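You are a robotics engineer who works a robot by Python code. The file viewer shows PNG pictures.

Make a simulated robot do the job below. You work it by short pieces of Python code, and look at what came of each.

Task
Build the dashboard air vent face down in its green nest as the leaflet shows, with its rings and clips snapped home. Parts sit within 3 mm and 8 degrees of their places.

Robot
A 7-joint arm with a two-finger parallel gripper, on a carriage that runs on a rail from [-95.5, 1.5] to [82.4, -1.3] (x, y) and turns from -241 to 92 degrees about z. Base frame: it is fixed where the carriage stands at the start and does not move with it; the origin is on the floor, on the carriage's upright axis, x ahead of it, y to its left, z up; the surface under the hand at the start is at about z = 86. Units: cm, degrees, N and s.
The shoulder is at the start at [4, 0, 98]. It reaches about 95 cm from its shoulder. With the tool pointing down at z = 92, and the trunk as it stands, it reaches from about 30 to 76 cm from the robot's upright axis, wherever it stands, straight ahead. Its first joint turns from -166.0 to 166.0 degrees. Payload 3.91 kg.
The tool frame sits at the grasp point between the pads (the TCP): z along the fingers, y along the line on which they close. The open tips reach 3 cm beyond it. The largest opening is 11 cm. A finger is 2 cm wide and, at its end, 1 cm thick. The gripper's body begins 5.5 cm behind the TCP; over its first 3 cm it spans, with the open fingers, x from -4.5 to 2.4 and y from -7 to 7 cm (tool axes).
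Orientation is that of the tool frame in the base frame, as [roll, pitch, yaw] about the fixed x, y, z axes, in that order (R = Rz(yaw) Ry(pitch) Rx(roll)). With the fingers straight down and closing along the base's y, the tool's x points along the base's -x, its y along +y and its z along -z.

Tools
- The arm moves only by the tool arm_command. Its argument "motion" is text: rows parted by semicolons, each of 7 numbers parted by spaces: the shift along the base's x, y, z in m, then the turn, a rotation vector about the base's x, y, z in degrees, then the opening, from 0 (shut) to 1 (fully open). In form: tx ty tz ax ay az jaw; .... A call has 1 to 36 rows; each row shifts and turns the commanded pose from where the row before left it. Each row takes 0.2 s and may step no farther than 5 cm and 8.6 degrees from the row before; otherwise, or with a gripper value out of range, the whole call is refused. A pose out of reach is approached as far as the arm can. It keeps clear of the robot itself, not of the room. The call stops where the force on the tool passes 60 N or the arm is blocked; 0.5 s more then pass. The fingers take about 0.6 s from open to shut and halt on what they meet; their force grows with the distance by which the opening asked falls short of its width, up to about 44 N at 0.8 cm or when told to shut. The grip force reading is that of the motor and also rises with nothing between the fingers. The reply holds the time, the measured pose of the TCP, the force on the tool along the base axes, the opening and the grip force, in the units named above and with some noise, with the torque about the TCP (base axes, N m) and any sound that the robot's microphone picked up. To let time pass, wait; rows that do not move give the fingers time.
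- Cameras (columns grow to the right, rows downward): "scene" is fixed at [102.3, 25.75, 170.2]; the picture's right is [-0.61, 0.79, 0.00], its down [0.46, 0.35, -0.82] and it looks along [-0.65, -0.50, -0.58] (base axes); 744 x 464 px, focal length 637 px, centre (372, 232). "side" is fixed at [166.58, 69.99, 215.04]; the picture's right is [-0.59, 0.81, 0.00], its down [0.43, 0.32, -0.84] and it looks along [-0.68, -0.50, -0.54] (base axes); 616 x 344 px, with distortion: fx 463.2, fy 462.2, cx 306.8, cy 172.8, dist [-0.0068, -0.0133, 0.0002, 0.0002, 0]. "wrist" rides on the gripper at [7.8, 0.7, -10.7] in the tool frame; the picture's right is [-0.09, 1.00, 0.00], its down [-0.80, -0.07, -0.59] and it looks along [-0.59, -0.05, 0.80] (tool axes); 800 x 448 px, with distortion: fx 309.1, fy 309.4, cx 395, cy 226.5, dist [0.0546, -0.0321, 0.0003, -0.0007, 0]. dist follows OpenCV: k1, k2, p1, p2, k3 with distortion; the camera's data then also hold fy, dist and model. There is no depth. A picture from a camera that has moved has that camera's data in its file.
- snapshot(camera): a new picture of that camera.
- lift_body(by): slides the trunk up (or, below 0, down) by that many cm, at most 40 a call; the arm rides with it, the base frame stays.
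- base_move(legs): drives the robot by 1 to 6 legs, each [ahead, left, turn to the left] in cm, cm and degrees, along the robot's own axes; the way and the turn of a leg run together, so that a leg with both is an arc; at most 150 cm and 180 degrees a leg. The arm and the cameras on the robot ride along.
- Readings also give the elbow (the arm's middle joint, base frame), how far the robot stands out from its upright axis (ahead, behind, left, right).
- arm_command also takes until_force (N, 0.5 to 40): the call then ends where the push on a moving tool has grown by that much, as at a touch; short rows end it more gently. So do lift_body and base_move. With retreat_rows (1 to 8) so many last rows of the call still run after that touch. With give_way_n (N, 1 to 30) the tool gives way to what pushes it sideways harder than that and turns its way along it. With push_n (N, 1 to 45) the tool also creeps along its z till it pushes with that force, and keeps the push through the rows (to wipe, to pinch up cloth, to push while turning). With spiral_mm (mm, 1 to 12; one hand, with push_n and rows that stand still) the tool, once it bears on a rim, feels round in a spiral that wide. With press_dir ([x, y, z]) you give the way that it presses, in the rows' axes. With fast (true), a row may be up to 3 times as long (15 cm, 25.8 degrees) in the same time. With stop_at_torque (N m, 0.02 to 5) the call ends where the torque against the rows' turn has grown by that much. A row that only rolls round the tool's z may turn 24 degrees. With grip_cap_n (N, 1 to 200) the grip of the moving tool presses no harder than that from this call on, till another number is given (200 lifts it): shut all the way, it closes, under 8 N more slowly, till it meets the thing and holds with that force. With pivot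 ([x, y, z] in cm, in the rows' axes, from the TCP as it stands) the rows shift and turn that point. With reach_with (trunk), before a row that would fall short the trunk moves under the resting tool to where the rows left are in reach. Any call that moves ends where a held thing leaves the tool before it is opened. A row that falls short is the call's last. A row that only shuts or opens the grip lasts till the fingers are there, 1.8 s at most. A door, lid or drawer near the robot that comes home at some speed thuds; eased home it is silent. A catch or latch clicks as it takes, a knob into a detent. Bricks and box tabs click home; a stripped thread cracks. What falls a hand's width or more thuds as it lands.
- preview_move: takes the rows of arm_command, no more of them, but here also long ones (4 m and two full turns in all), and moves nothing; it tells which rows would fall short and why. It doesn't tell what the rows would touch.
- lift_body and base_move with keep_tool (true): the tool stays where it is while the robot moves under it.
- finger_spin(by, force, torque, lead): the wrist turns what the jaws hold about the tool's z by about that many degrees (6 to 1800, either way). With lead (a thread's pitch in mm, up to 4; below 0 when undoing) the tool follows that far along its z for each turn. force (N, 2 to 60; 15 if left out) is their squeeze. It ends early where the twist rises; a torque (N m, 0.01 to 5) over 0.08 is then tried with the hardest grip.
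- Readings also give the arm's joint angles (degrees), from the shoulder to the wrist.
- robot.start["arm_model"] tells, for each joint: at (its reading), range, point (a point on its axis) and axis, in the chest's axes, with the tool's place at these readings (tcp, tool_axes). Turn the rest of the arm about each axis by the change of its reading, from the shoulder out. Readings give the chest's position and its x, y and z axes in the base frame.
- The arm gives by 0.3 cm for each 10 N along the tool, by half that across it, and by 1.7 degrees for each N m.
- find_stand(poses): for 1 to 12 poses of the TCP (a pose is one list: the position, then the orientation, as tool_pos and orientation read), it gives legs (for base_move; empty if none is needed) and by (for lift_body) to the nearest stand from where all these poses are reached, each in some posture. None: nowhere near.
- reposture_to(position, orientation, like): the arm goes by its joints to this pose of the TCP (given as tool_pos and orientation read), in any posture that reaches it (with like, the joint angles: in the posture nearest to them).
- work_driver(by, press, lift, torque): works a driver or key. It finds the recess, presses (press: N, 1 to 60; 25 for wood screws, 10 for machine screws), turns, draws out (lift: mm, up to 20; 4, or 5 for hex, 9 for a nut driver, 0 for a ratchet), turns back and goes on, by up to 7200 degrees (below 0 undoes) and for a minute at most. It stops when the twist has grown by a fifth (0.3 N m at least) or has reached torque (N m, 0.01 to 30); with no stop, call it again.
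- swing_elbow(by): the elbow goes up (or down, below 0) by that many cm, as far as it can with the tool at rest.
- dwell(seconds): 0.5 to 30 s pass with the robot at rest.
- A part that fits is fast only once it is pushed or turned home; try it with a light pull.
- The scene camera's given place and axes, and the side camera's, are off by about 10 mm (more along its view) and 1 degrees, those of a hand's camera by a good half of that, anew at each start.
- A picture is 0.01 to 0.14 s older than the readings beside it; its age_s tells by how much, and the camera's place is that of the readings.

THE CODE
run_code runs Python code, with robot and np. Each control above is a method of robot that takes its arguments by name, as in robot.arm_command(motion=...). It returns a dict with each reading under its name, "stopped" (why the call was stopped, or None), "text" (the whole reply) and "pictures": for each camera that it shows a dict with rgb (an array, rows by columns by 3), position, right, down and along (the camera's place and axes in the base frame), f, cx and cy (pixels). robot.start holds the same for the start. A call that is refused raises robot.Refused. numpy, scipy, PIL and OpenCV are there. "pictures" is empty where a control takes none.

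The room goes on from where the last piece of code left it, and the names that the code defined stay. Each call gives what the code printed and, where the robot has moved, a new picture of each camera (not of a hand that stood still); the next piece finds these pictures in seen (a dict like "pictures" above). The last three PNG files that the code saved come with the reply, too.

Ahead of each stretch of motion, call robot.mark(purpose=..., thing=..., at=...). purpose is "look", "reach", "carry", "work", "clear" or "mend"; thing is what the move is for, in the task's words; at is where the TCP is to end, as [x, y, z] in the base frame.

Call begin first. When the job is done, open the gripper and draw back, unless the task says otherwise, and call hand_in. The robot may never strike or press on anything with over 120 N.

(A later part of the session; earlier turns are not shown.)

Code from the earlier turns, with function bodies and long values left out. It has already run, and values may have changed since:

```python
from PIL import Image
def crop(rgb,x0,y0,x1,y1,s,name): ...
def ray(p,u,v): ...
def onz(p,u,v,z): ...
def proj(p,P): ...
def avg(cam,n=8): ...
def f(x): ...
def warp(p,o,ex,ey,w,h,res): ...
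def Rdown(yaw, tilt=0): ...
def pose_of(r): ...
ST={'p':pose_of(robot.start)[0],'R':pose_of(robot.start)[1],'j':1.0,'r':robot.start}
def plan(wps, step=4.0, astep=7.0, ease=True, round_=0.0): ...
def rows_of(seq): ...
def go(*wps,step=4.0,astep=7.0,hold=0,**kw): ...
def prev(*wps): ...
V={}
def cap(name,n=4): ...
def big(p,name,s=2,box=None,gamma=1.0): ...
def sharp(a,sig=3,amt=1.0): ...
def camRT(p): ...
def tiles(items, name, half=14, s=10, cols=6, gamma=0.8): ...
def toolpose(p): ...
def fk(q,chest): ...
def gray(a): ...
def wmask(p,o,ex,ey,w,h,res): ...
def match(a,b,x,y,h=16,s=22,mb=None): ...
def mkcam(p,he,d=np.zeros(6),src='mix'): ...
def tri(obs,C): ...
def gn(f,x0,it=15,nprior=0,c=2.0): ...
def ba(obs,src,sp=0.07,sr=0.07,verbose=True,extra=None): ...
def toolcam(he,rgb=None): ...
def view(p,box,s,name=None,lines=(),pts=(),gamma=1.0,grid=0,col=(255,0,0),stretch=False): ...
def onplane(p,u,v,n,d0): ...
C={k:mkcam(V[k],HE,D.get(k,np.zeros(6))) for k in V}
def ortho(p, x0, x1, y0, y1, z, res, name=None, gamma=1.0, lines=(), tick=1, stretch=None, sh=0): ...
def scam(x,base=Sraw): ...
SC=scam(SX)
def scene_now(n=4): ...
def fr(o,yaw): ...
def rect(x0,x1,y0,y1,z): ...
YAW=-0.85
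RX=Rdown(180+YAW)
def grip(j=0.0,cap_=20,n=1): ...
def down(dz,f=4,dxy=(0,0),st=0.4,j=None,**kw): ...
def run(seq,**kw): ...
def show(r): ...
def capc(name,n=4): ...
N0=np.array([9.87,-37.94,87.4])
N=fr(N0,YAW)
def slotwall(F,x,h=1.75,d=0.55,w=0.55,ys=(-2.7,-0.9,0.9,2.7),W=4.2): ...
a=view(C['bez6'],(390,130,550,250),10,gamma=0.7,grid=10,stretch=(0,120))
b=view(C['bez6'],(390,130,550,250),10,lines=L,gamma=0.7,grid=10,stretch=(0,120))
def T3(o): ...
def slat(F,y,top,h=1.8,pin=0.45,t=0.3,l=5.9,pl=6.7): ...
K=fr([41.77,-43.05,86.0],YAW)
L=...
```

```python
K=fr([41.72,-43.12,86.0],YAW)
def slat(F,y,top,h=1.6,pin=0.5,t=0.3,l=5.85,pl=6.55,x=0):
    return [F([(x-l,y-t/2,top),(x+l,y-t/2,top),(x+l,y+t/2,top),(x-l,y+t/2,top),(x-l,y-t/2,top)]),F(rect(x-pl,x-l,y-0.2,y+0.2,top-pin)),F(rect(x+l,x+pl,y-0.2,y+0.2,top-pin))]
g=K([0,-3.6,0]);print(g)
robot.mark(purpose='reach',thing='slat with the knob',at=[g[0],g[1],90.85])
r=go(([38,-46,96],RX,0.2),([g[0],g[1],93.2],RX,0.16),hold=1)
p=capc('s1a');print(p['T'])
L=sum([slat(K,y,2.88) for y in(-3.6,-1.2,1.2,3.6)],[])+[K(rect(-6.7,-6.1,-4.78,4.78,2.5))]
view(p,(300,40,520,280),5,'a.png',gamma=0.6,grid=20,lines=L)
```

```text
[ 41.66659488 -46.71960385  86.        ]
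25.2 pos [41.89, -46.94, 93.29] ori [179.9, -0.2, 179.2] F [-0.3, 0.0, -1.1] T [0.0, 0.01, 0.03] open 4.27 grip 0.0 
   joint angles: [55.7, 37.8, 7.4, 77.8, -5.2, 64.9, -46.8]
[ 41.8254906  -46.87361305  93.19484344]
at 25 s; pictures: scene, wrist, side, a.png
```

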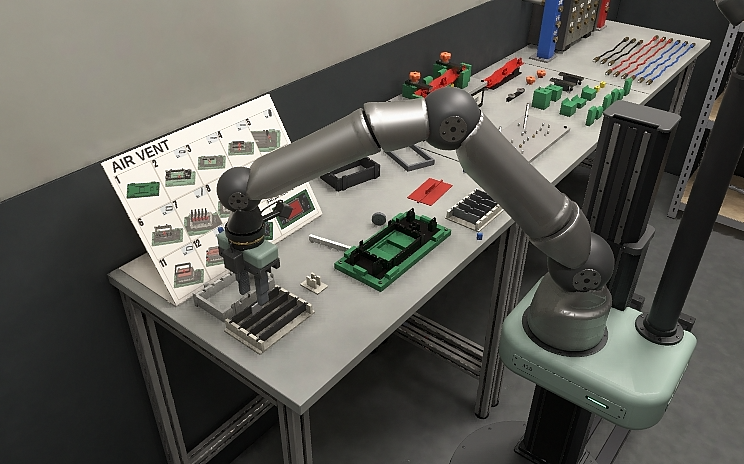

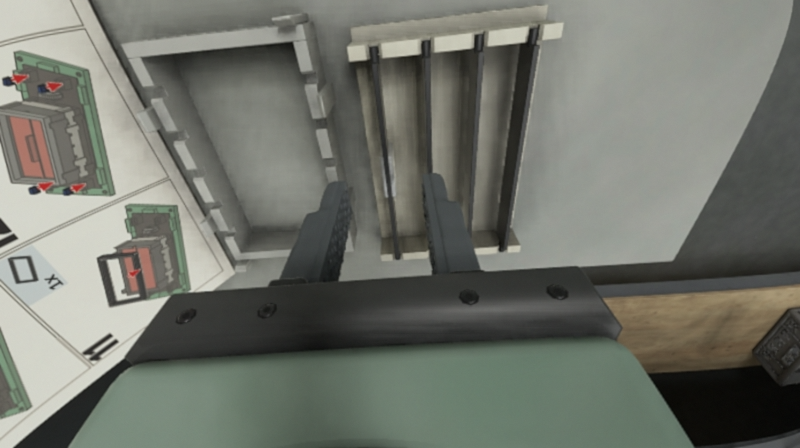

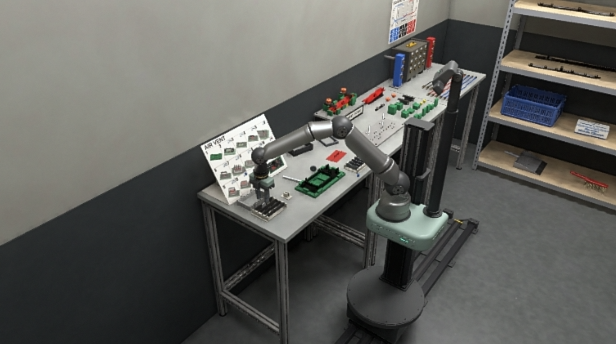

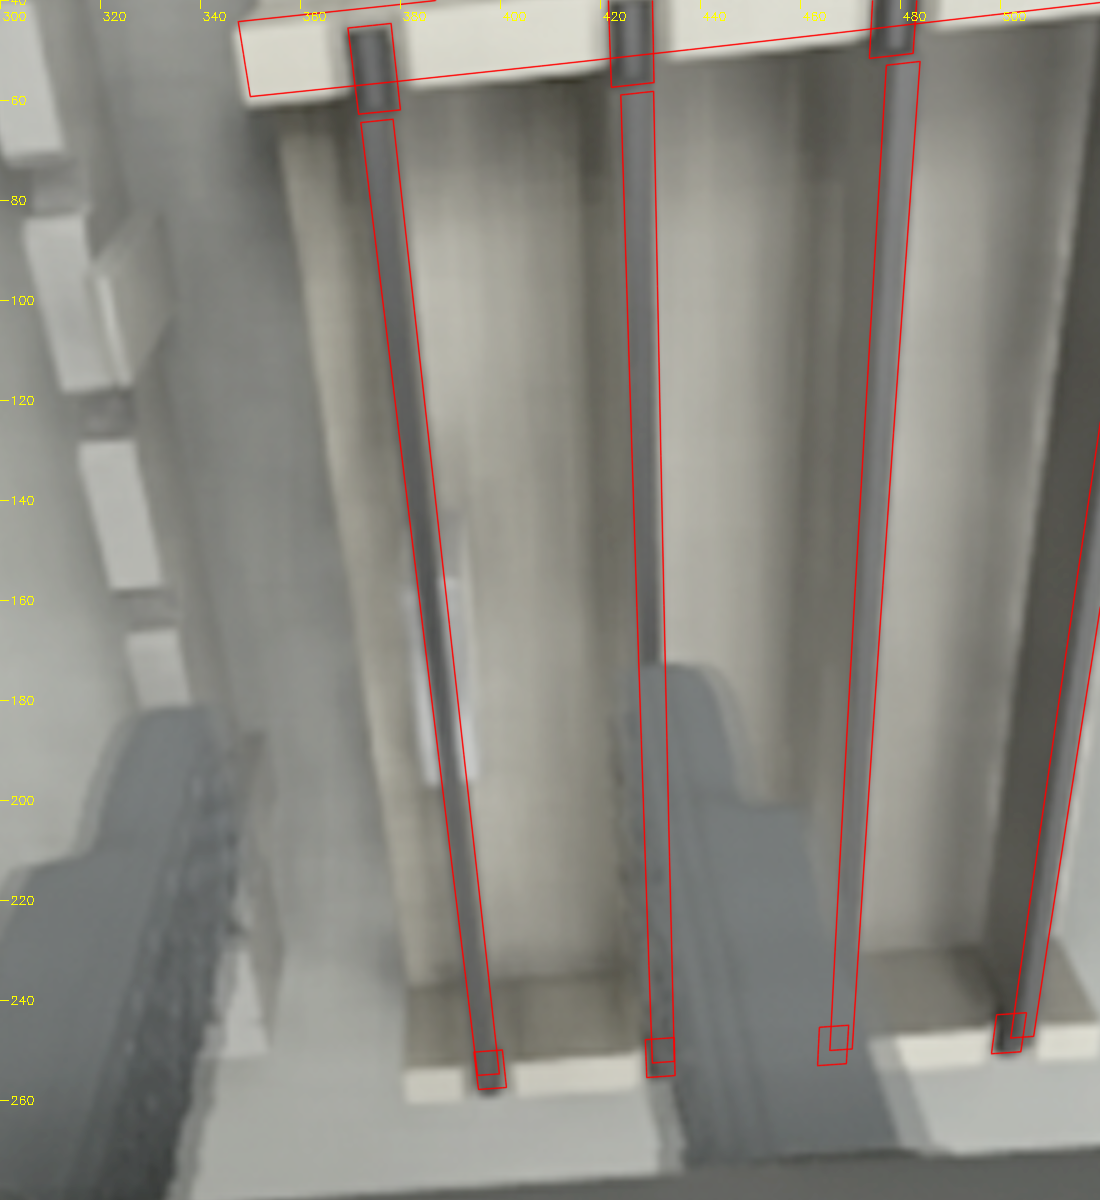

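```python
def sync(p,d=(0,0,0)):
    ST['p']=np.array(p['T'])+np.array(d)
sync(p)
g=np.array([41.70,-46.72,90.8])
seq=[(np.array([g[0],g[1],93.0]),RX,0.16),(np.array([g[0],g[1],92.8]),RX,0.16),(np.array([g[0],g[1],92.5]),RX,0.16),(np.array([g[0],g[1],91.7]),RX,0.16),(g,RX,0.16)]
r=run(seq,grip_cap_n=200,until_force=6)
p=capc('s1b');print(p['T'])
view(p,(300,40,480,280),4,'a.png',gamma=0.6,grid=20,lines=L)
```

```text
27.8 pos [41.76, -46.69, 90.89] ori [-180.0, -0.2, 179.2] F [-0.8, 0.5, 0.0] T [0.01, 0.0, 0.01] open 1.74 grip 0.0 
   joint angles: [55.7, 38.7, 7.2, 80.2, -5.3, 61.6, -46.7]
[ 41.67378336 -46.67775565  90.85925612]
at 28 s; pictures: scene, wrist, side, a.png
```

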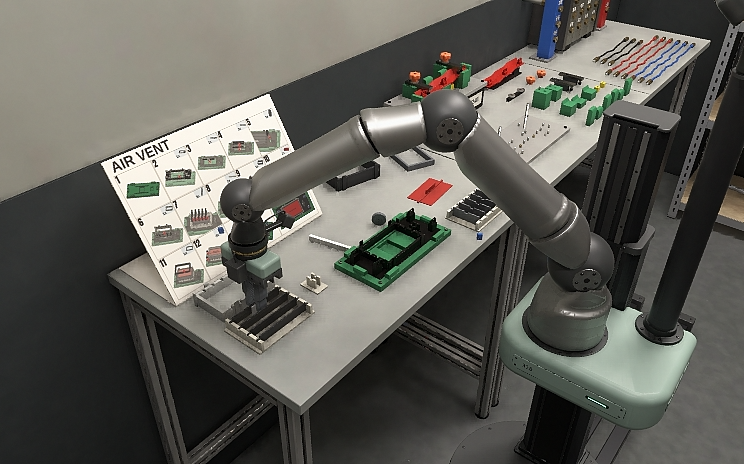

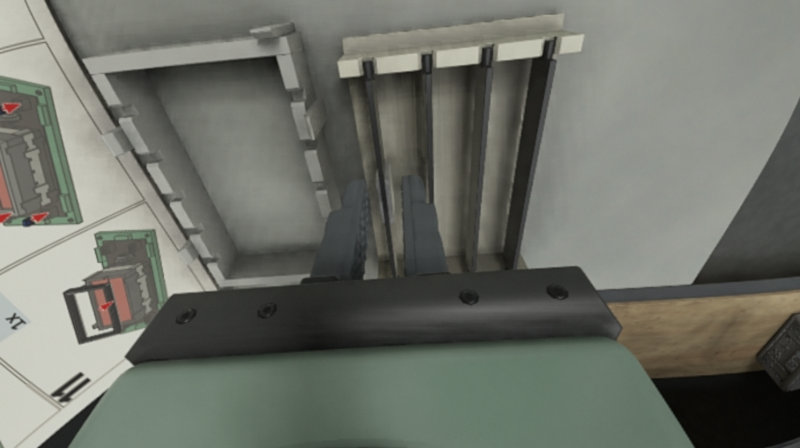

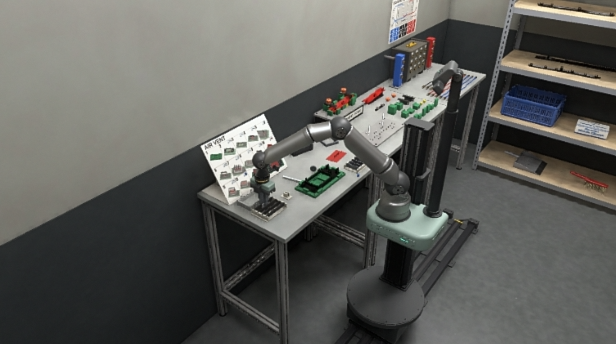

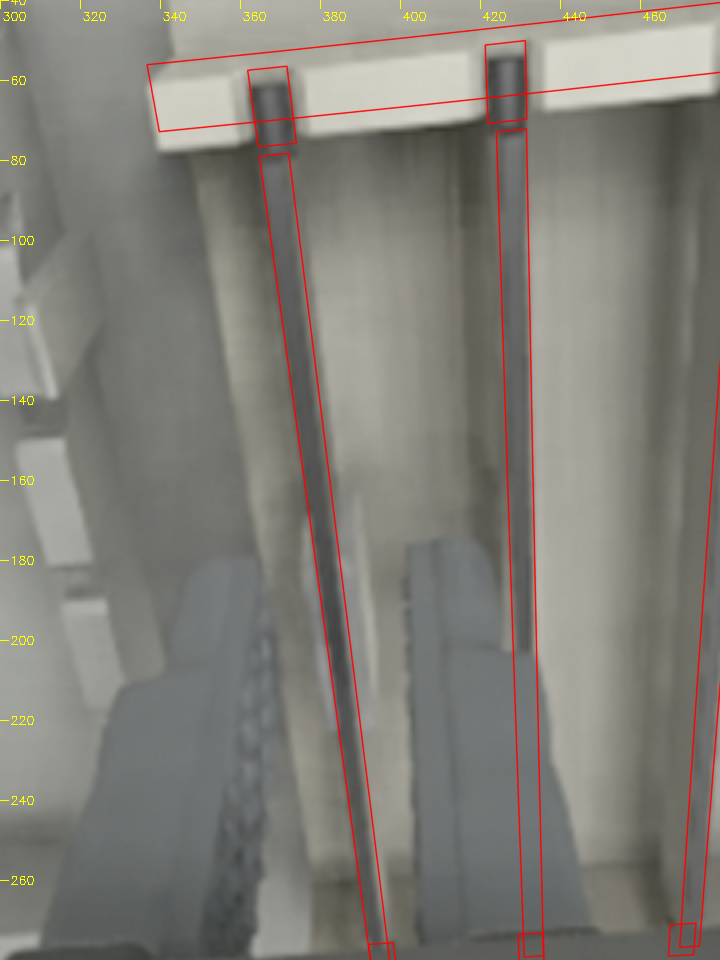

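```python
r=grip(0.0,15)
p=capc('s1c');g0=ST['p'].copy()
t=N([0,0.9,0]);print(t)
robot.mark(purpose='carry',thing='slat with the knob into the bezel',at=[t[0]-0.1,t[1],91.3])
r=go((g0+[0,0,3.2],RX,0),(g0+[-3,1,5.3],RX,0),([t[0]+3,t[1]-0.8,96],RX,0),([t[0]-0.1,t[1],95],RX,0),([t[0]-0.1,t[1],93.1],RX,0),hold=1)
p=capc('s1d');print(p['T'])
def toolf(p):return lambda L:p['TR'].apply(np.array(L,float)*[-1,1,-1])+p['T']   # x,y,z like the base for heading 180
def bezL(N):return [slotwall(N,-6.1),N(rect(-6.7,-6.1,-4.2,4.2,1.75)),N(rect(-6.1,6.1,-3.6,3.6,1.75)),N(rect(-2.03,2.03,-2.8,2.8,0))]
L=bezL(N)+slat(toolf(p),0,-1.98,x=0.1)
view(p,(280,30,480,280),5,'a.png',gamma=0.55,grid=20,lines=L)
```

```text
28.8 pos [41.76, -46.71, 90.91] ori [179.7, 0.0, 179.2] F [-0.5, 0.9, -0.1] T [0.03, 0.0, 0.03] open 0.58 grip 35.0 
   mean force: [0.01, 0.18, -0.2] | joint angles: [55.9, 38.7, 7.3, 80.1, -5.1, 61.7, -47.0]
[  9.88335128 -37.04009904  87.4       ]
31.8 pos [9.83, -37.08, 93.13] ori [179.7, 0.0, 179.2] F [0.4, 0.3, 0.6] T [0.0, 0.02, 0.0] open 0.61 grip 14.4 
   joint angles: [78.3, 7.2, -2.9, 125.3, 0.5, 47.6, -80.8]
[  9.83752448 -37.08764565  93.17573186]
at 32 s; pictures: scene, wrist, side, a.png
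```

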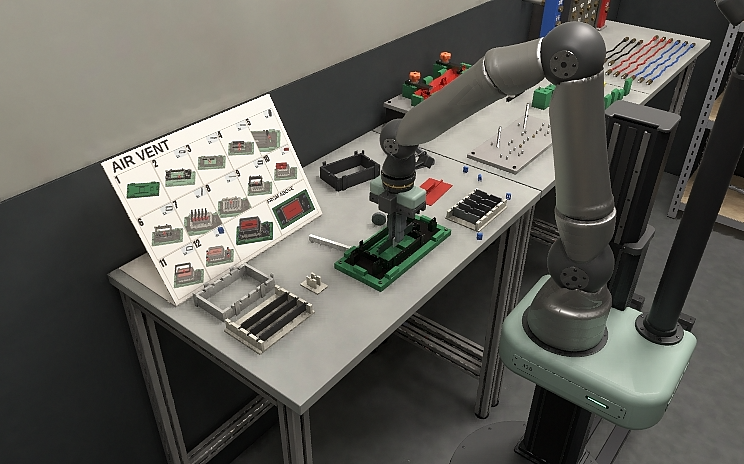

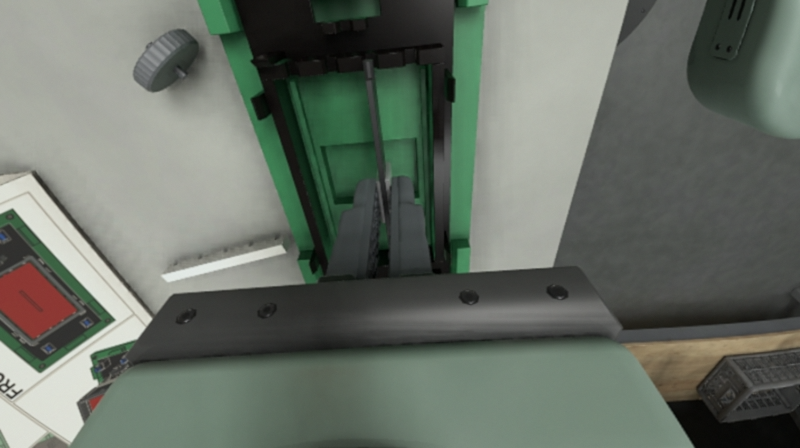

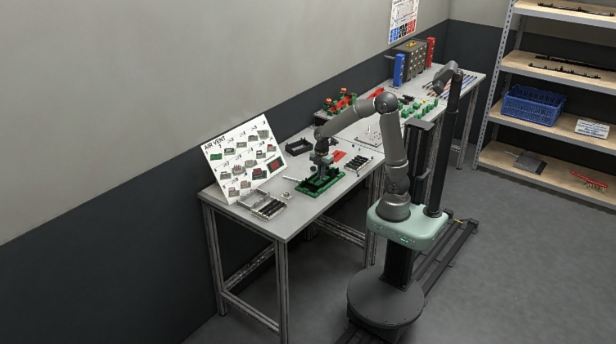

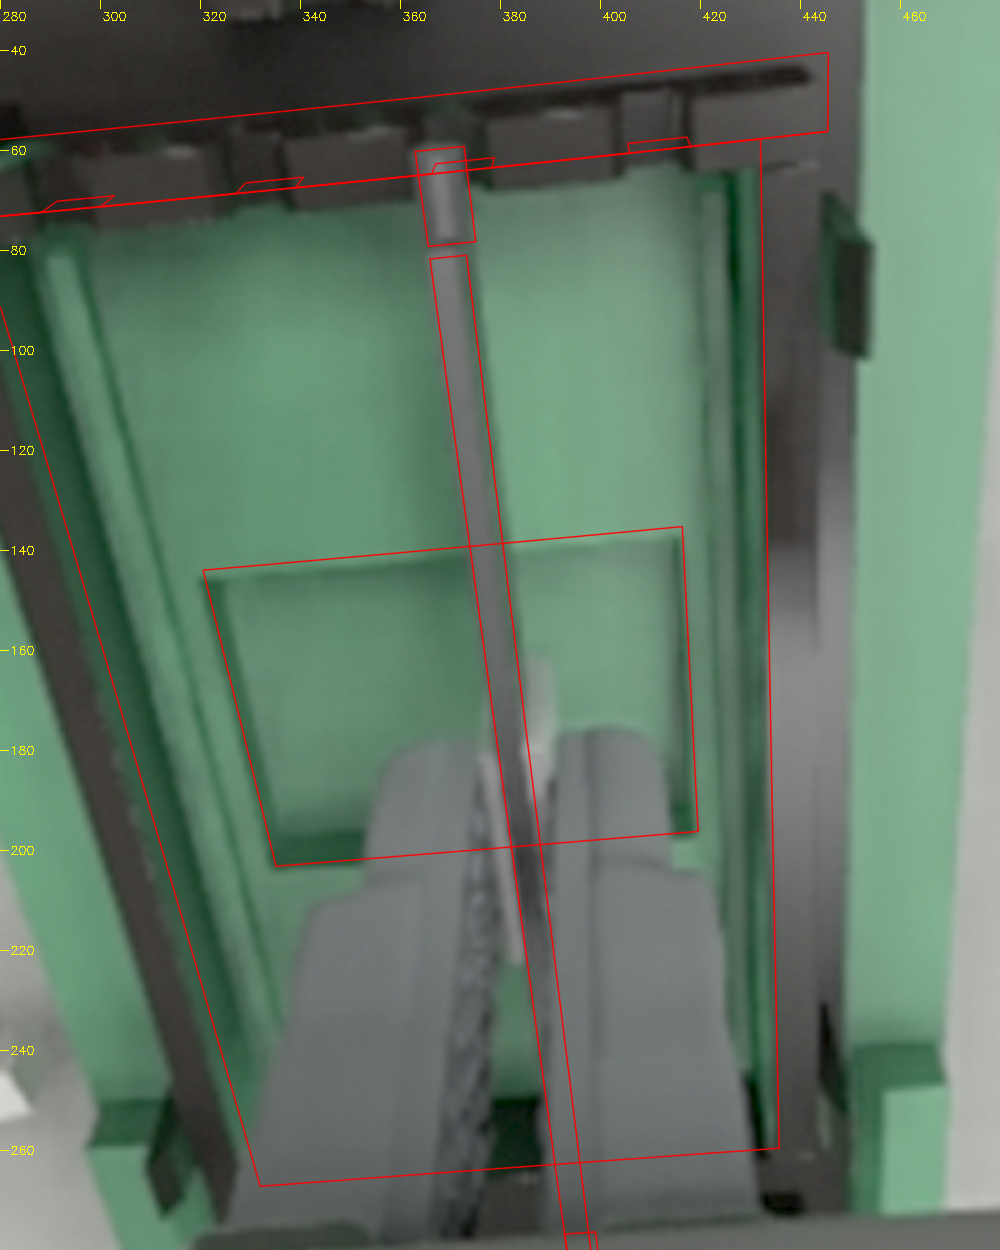

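```python
BZ0=np.array([10.04,-38.05,87.4]);BZ=fr(BZ0,YAW)
sync(p)
r=down(2.3,2.5,(0.11,-0.06),st=0.25)
p=capc('s1e');print(p['T'])
def bezL(N):return [slotwall(N,-6.03),N(rect(-6.63,-6.03,-4.2,4.2,1.75)),N(rect(-6.03,6.03,-3.6,3.6,1.75))]
L=bezL(BZ)+slat(toolf(p),0,-1.98,x=0.1)+[N(rect(-2.03,2.03,-2.8,2.8,0))]
Image.fromarray(np.hstack([view(p,(320,45,420,115),7,gamma=0.55,grid=20),view(p,(320,45,420,115),7,gamma=0.55,grid=20,lines=L)])).save('a.png')
```

```text
34.3 pos [9.86, -37.05, 91.3] ori [179.7, -0.1, 179.2] F [-0.2, -0.7, 0.1] T [0.0, 0.06, 0.03] open 0.61 grip 15.2 STOP
   joint angles: [78.2, 8.9, -3.1, 126.7, 0.6, 44.5, -80.8] | stopped in row 10: the force on the tool changed by as much as was asked; the commanded pose now lies on the r
[  9.84401973 -36.95792137  91.33650787]
at 34 s; pictures: scene, wrist, side, a.png
```

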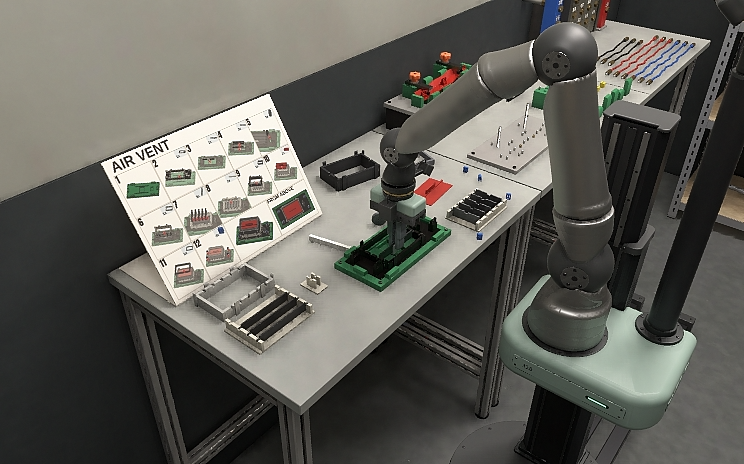

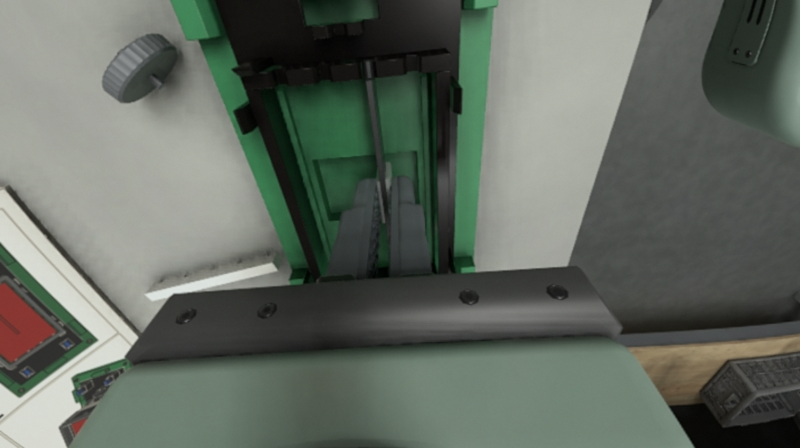

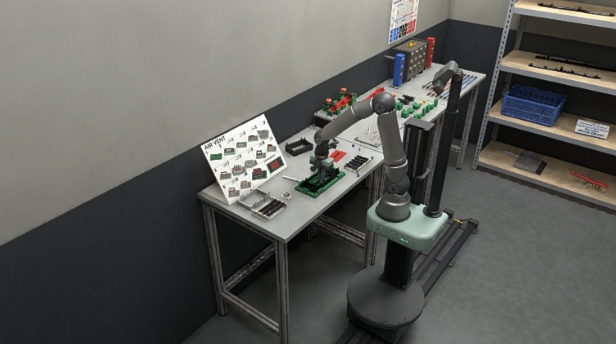

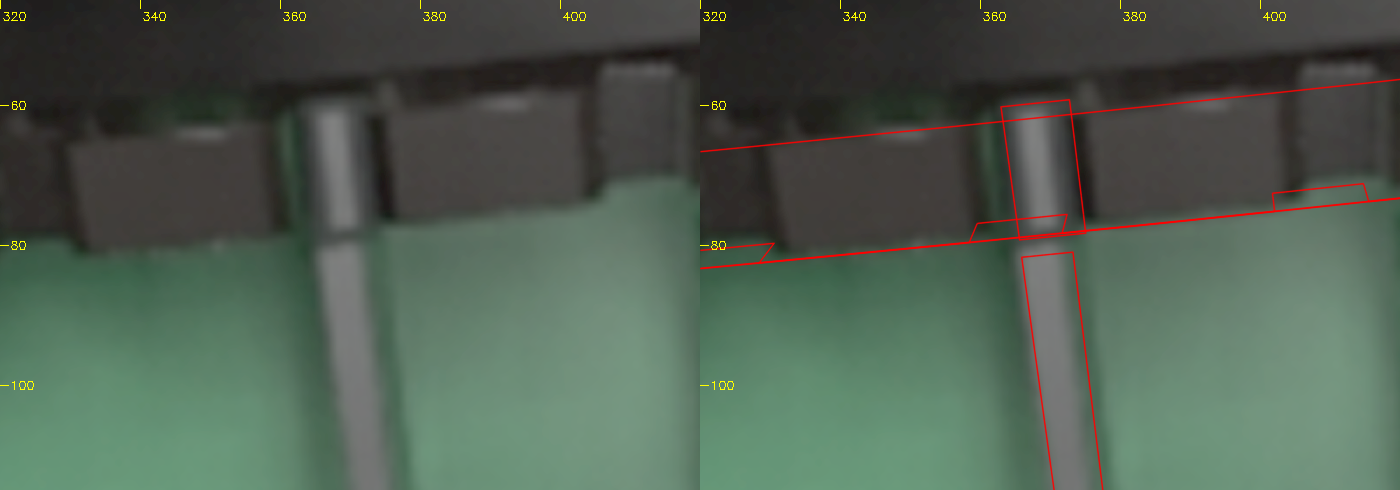

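```python
K=fr([41.77,-43.12,86.0],YAW)
def release(j,cap_=200):
    return run([(ST['p'].copy(),ST['R'],j)],grip_cap_n=cap_)
robot.mark(purpose='clear',thing='slat with the knob',at=list(ST['p']+[0,0,4]))
r=release(0.135)
g=K([0,-1.2,0]);p0=ST['p'].copy()
robot.mark(purpose='reach',thing='plain slat',at=[g[0],g[1],91.1])
r=go((p0+[0,0,2.5],RX,0.135),(p0+[2.5,-0.5,4.2],RX,0.135),([g[0]-3,g[1]+0.5,95],RX,0.135),([g[0],g[1],92.6],RX,0.135),hold=1)
p=capc('s2a');print(p['T'])
L=sum([slat(K,y,2.88) for y in(-1.2,1.2,3.6)],[])+[K(rect(-6.7,-6.1,-4.78,4.78,2.5))]
view(p,(320,30,450,200),4,'a.png',gamma=0.6,grid=20,lines=L)
view(scene_now(),(330,205,455,295),7,'b.png',gamma=0.6)
```

```text
34.9 pos [9.85, -37.04, 91.3] ori [179.7, -0.1, 179.2] F [0.7, 0.1, -0.3] T [0.0, 0.02, -0.02] open 1.43 grip 0.0 
   mean force: [0.11, 0.05, 0.28] | joint angles: [78.2, 9.0, -3.1, 126.7, 0.6, 44.5, -80.8]
37.7 pos [41.73, -44.31, 92.63] ori [179.8, -0.1, 179.2] F [-0.4, 0.2, -0.5] T [-0.01, -0.02, 0.01] open 1.43 grip 0.0 
   joint angles: [53.4, 34.8, 5.8, 83.9, -3.7, 61.7, -46.1]
[ 41.68980729 -44.22965056  92.65602328]
at 38 s; pictures: scene, wrist, side, a.png, b.png
```

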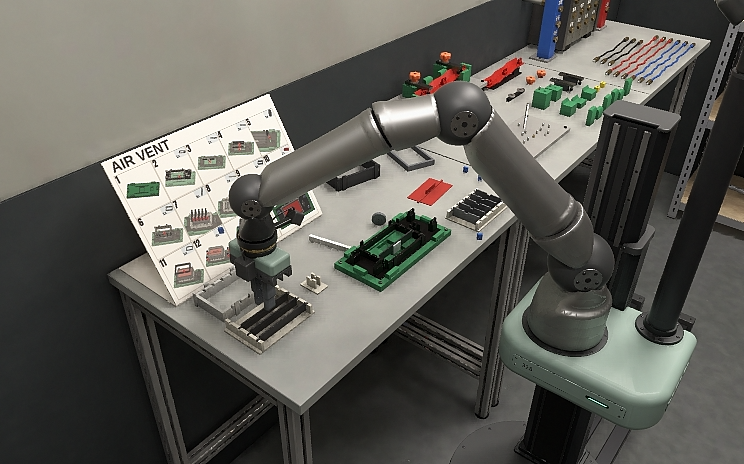

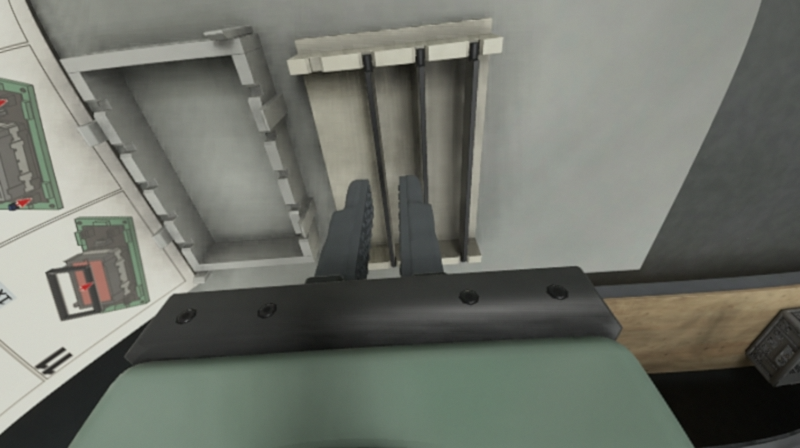

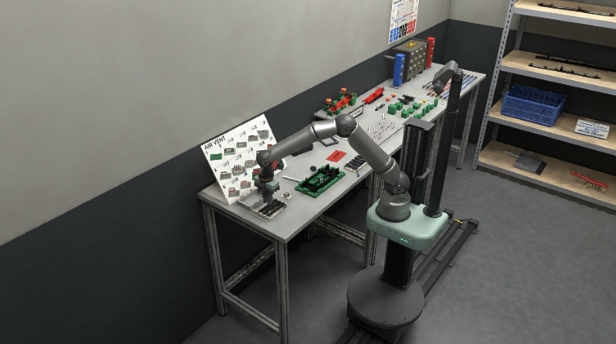

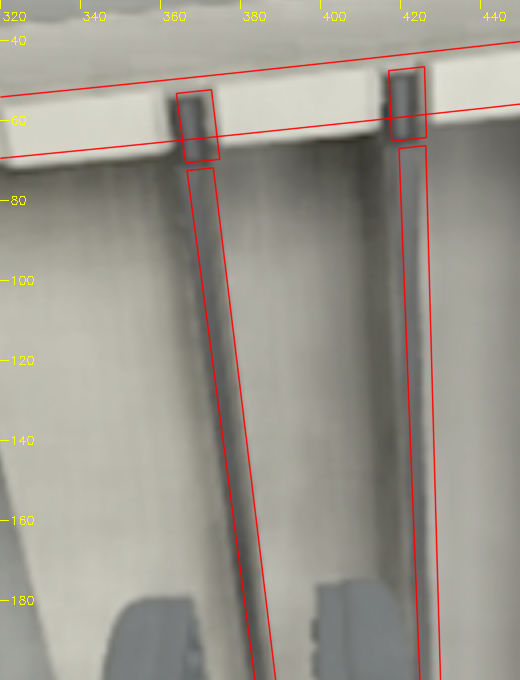

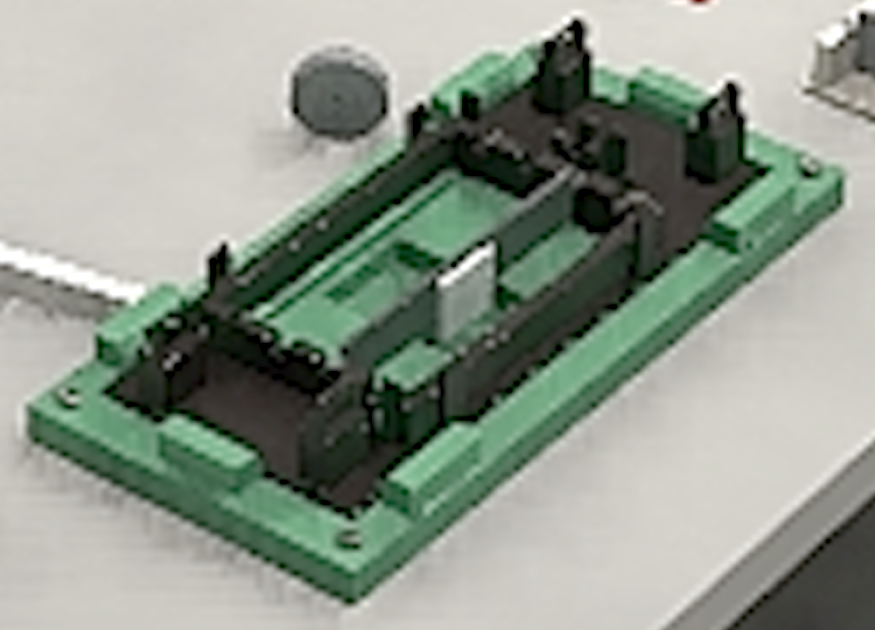

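```python
sync(p)
r=go(([41.77,-44.36,91.1],RX,0.135),step=1.0)
r=grip(0.0,15)
p=capc('s2c');g0=ST['p'].copy();print(p['T'])
t=BZ([0,-0.9,0]);print(t)
robot.mark(purpose='carry',thing='plain slat into the bezel',at=[t[0],t[1],91.55])
r=go((g0+[0,0,2.6],RX,0),(g0+[-3,1,4.6],RX,0),([t[0]+3,t[1]-0.6,95.6],RX,0),([t[0],t[1],94.6],RX,0),([t[0],t[1],93.3],RX,0),hold=1)
p=capc('s2d');print(p['T'])
L=bezL(BZ)+slat(toolf(p),0,-2.24,x=0.0)
Image.fromarray(np.hstack([view(p,(330,35,430,105),7,gamma=0.55,grid=20),view(p,(330,35,430,105),7,gamma=0.55,grid=20,lines=L)])).save('a.png')
```

```text
38.7 pos [41.77, -44.32, 90.97] ori [179.9, 0.0, 179.2] F [0.3, -0.8, -0.5] T [-0.03, 0.01, -0.03] open 1.43 grip 0.0 
   joint angles: [53.4, 36.1, 5.6, 84.5, -3.8, 59.7, -46.1]
39.7 pos [41.77, -44.32, 90.98] ori [179.9, 0.0, 179.2] F [0.1, -0.6, -0.1] T [-0.02, 0.0, 0.04] open 0.16 grip 18.0 
   mean force: [0.11, -0.41, 0.36] | joint angles: [53.4, 36.1, 5.6, 84.5, -3.8, 59.7, -46.1]
[ 41.75340646 -44.26123644  90.99201518]
[ 10.02664872 -38.94990096  87.4       ]
42.5 pos [9.8, -38.76, 93.08] ori [179.9, 0.0, 179.2] F [-0.2, -0.2, -0.5] T [-0.03, 0.04, -0.01] open 0.16 grip 18.2 
   joint angles: [77.2, 9.5, -4.6, 122.5, 1.0, 48.2, -81.6]
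[  9.78493126 -38.76169918  93.07708985]
at 43 s; pictures: scene, wrist, side, a.png
```

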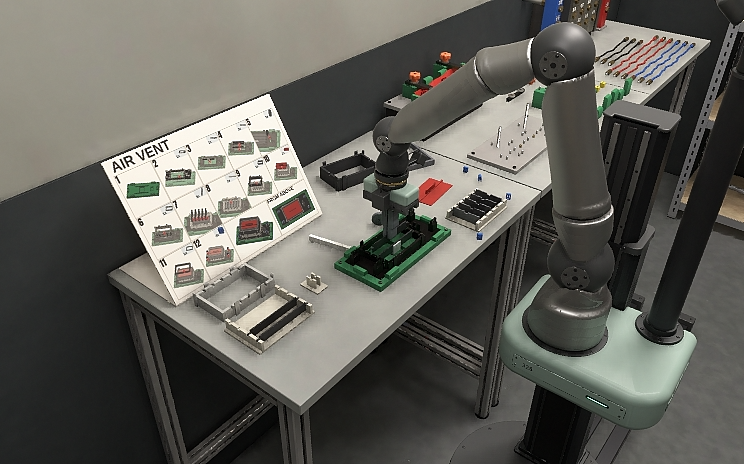

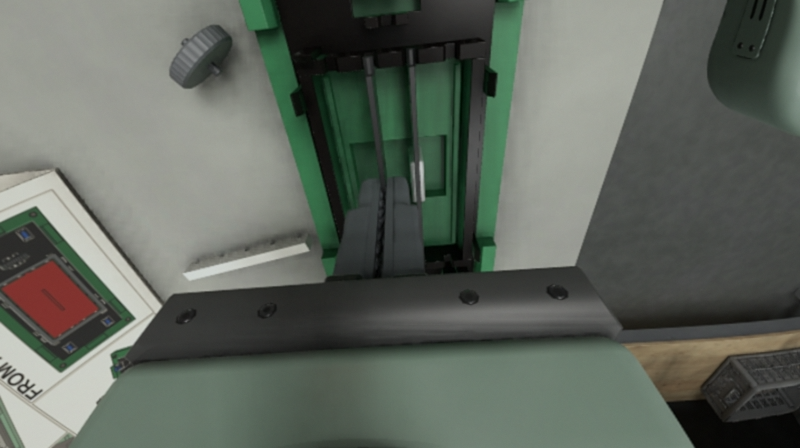

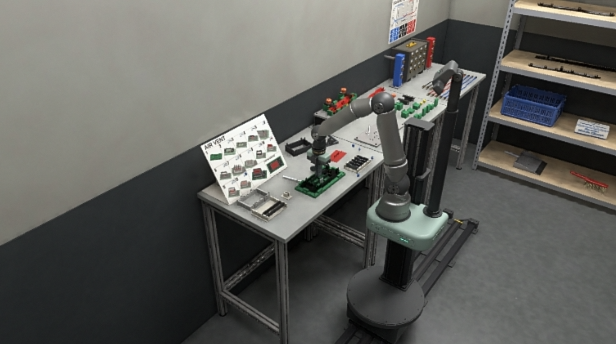

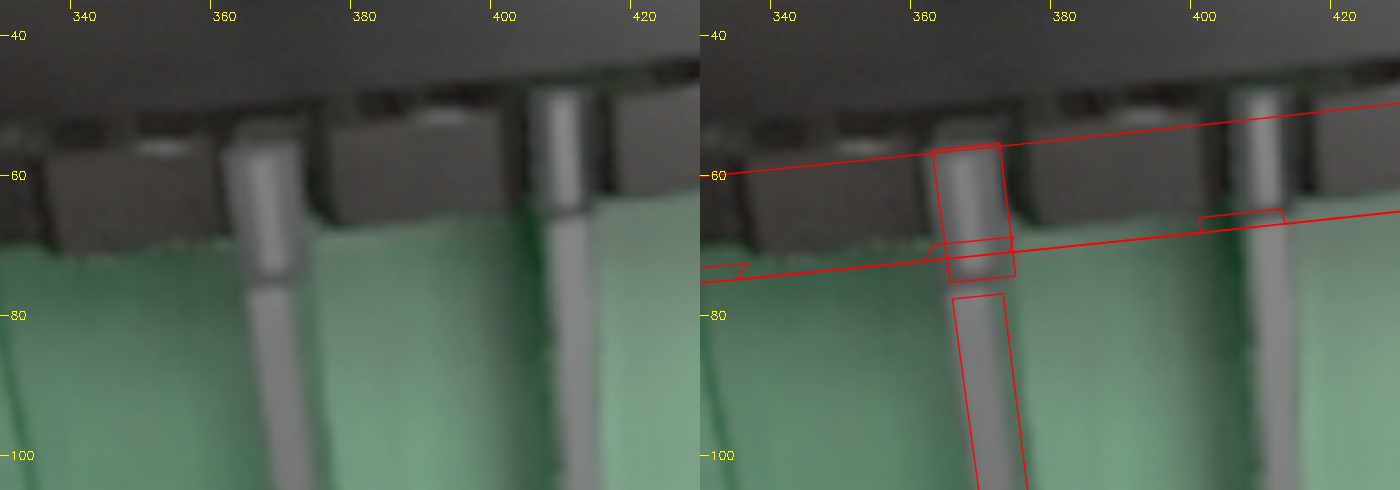

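```python
sync(p)
r=down(2.1,2.5,(0.17,-0.13),st=0.25)
p=capc('s2e');print(p['T'])
def slotwall(F,x,h=1.75,d=0.55,w=0.65,ys=(-2.775,-0.925,0.925,2.775),W=4.25):
    pts=[(x,-W,h)]
    for y in ys:pts+=[(x,y-w/2,h),(x,y-w/2+0.1,h-d),(x,y+w/2-0.1,h-d),(x,y+w/2,h)]
    return F(pts+[(x,W,h)])
BZ0=np.array([9.96,-38.0,87.4]);BZ=fr(BZ0,YAW)
L=bezL(BZ)+slat(toolf(p),0,-2.11,x=0.0)
Image.fromarray(np.hstack([view(p,(330,35,430,105),7,gamma=0.55,grid=20),view(p,(330,35,430,105),7,gamma=0.55,grid=20,lines=L)])).save('a.png')
```

```text
44.3 pos [10.18, -39.01, 92.09] ori [179.9, -0.1, 179.2] F [-0.8, -0.1, -0.5] T [0.03, 0.01, 0.0] open 0.16 grip 18.8 STOP
   joint angles: [76.9, 10.8, -4.5, 122.7, 1.1, 46.7, -81.3] | stopped in row 6: the force on the tool changed by as much as was asked; the commanded pose now lies on the ro
[ 10.13299515 -38.98577203  92.10077241]
at 44 s; pictures: scene, wrist, side, a.png
```

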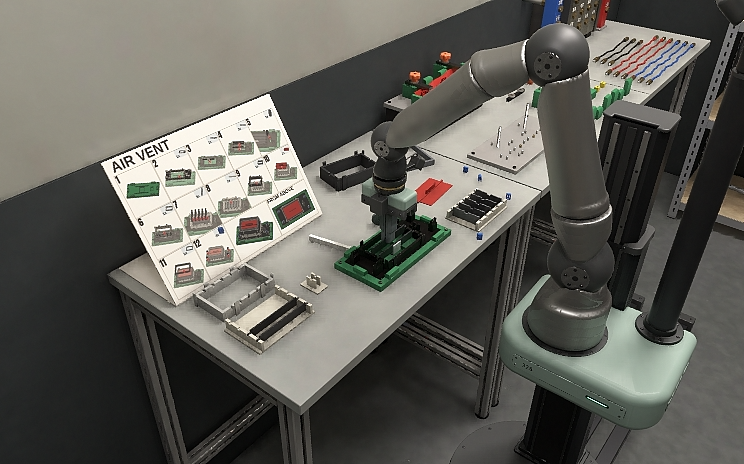

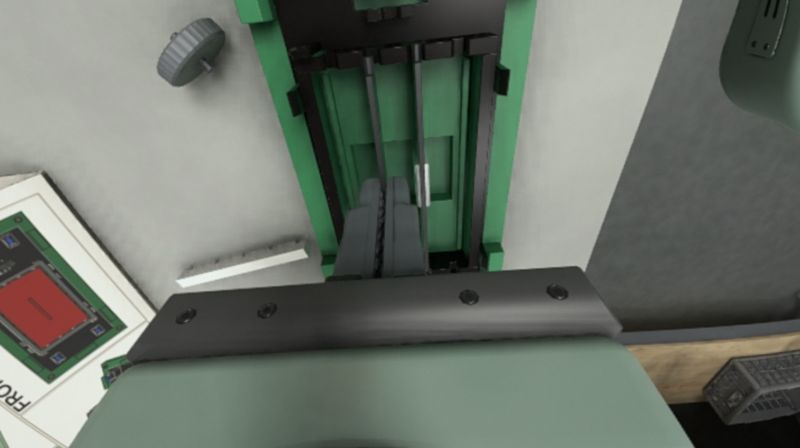

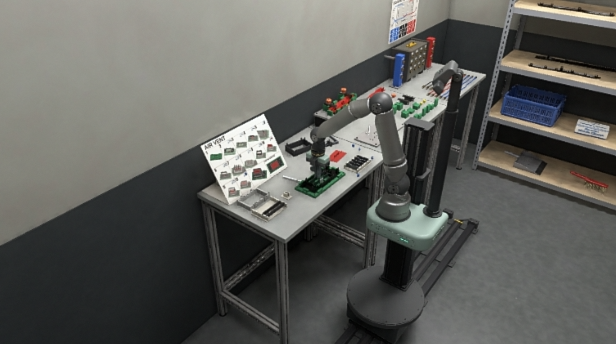

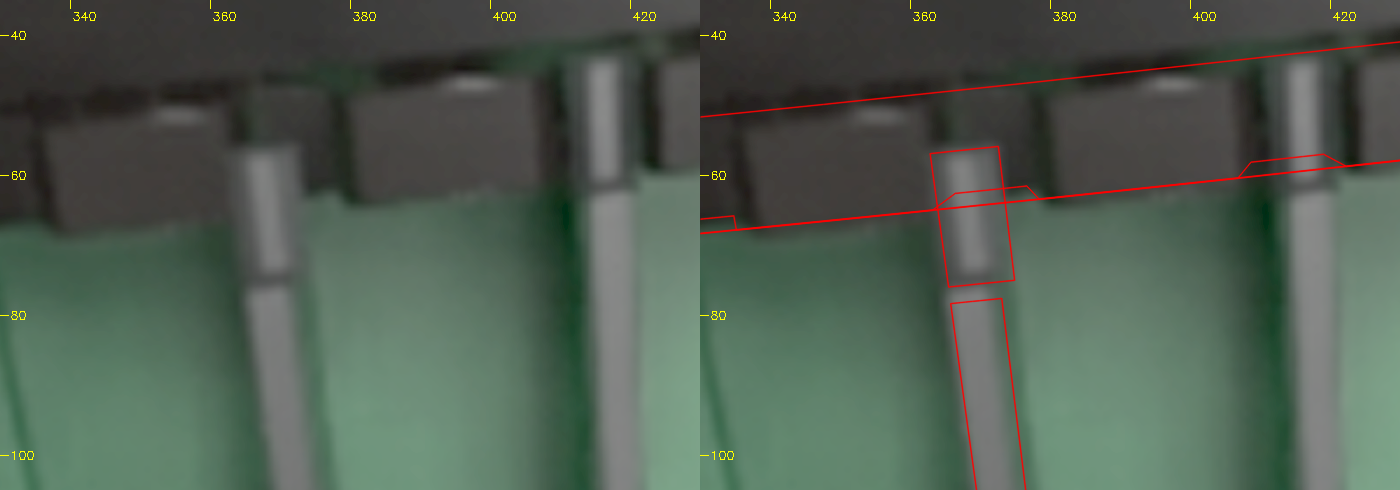

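```python
p0=ST['p'].copy();print(p0)
d=np.array([-0.17,0.13,0])
seq=[(p0+d+[0,0,0.05],RX,0),(p0+d,RX,0)]+[(p0+d-[0,0,0.2*i],RX,0) for i in range(1,7)]
r=run(seq,until_force=3)
p=capc('s2f');print(p['T'],ST['p'])
L=bezL(BZ)+slat(toolf(p),0,-2.11,x=0.0)
Image.fromarray(np.hstack([view(p,(330,35,430,105),7,gamma=0.55,grid=20),view(p,(330,35,430,105),7,gamma=0.55,grid=20,lines=L)])).save('a.png')
```

```text
[  9.95493126 -38.89169918  92.09      ]
46.3 pos [9.89, -38.92, 91.45] ori [179.8, -0.1, 179.2] F [-0.1, 0.1, 0.8] T [0.01, 0.01, 0.04] open 0.16 grip 18.3 STOP
   joint angles: [77.1, 11.1, -4.7, 123.4, 1.2, 45.7, -81.7] | stopped in row 7: the force on the tool changed by as much as was asked; the commanded pose now lies on the ro
[  9.88454458 -38.86292708  91.50721455] [  9.78493126 -38.76169918  91.45      ]
at 46 s; pictures: scene, wrist, side, a.png
```

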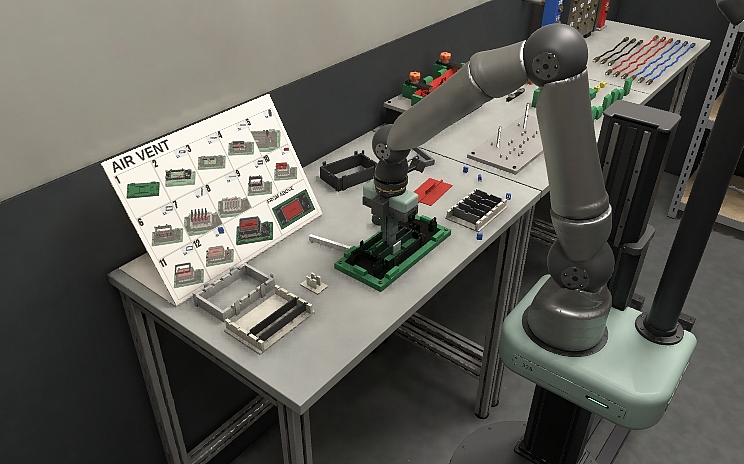

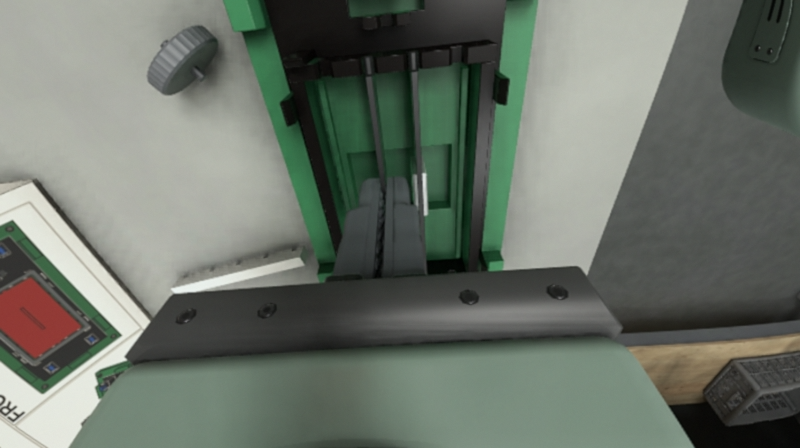

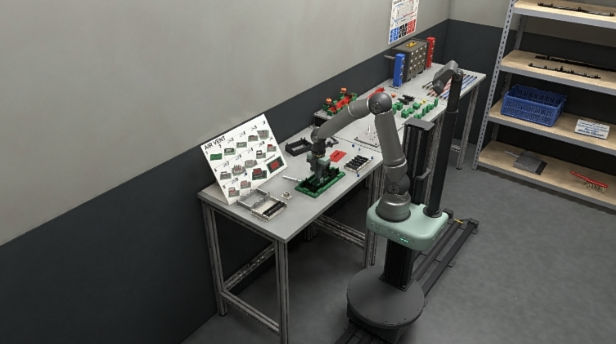

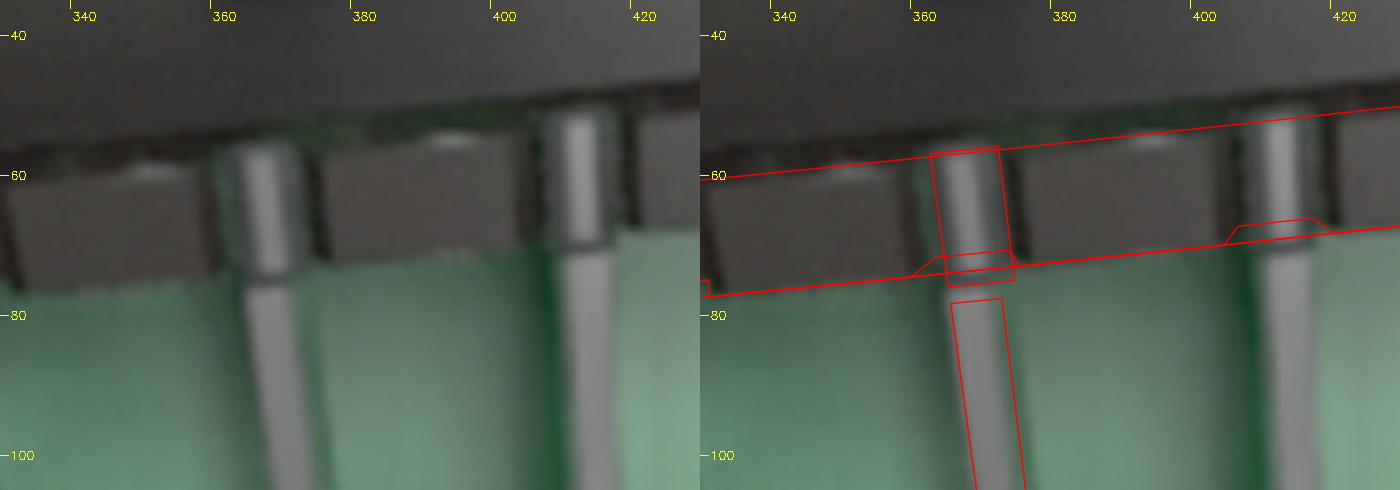

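```python
ST['p']=np.array([9.89,-38.88,91.47])
robot.mark(purpose='clear',thing='plain slat',at=list(ST['p']+[0,0,4]))
r=release(0.068)
def slow_end(seq,n=4,dz=1.0):
    # append a slow vertical finish of dz below the last pose
    p,R,j=seq[-1];w=np.cumsum(np.linspace(1.6,0.4,n));w/=w[-1]
    return seq+[(p-[0,0,dz*t],R,j) for t in w]
g=K([0,1.2,0]);p0=ST['p'].copy()
robot.mark(purpose='reach',thing='plain slat',at=[g[0],g[1],91.23])
seq=plan([(p0+[0,0,2.0],RX,0.068),(p0+[2.5,-0.3,4.0],RX,0.135),([g[0]-3,g[1]+0.3,95],RX,0.135),([g[0],g[1],93.2],RX,0.135)])
r=run(slow_end(seq,5,1.97))
p=capc('s3a');print(p['T'])
L=sum([slat(K,y,2.88) for y in(1.2,3.6)],[])+[K(rect(-6.7,-6.1,-4.78,4.78,2.5))]
view(p,(320,30,450,200),4,'a.png',gamma=0.6,grid=20,lines=L)
```

```text
46.6 pos [9.89, -38.92, 91.45] ori [179.8, -0.1, 179.2] F [0.4, -0.6, -0.1] T [-0.01, 0.02, -0.02] open 0.75 grip 0.1 
   mean force: [0.51, 0.02, -0.07] | joint angles: [77.1, 11.1, -4.7, 123.4, 1.2, 45.7, -81.7]
50.1 pos [41.94, -41.95, 91.29] ori [179.8, -0.1, 179.2] F [-0.9, 0.0, -0.7] T [0.02, -0.04, 0.0] open 1.44 grip 0.0 
   joint angles: [49.9, 33.5, 2.9, 88.5, -1.8, 58.2, -45.8]
[ 41.87668524 -41.95816442  91.20121422]
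at 50 s; pictures: scene, wrist, side, a.png
```

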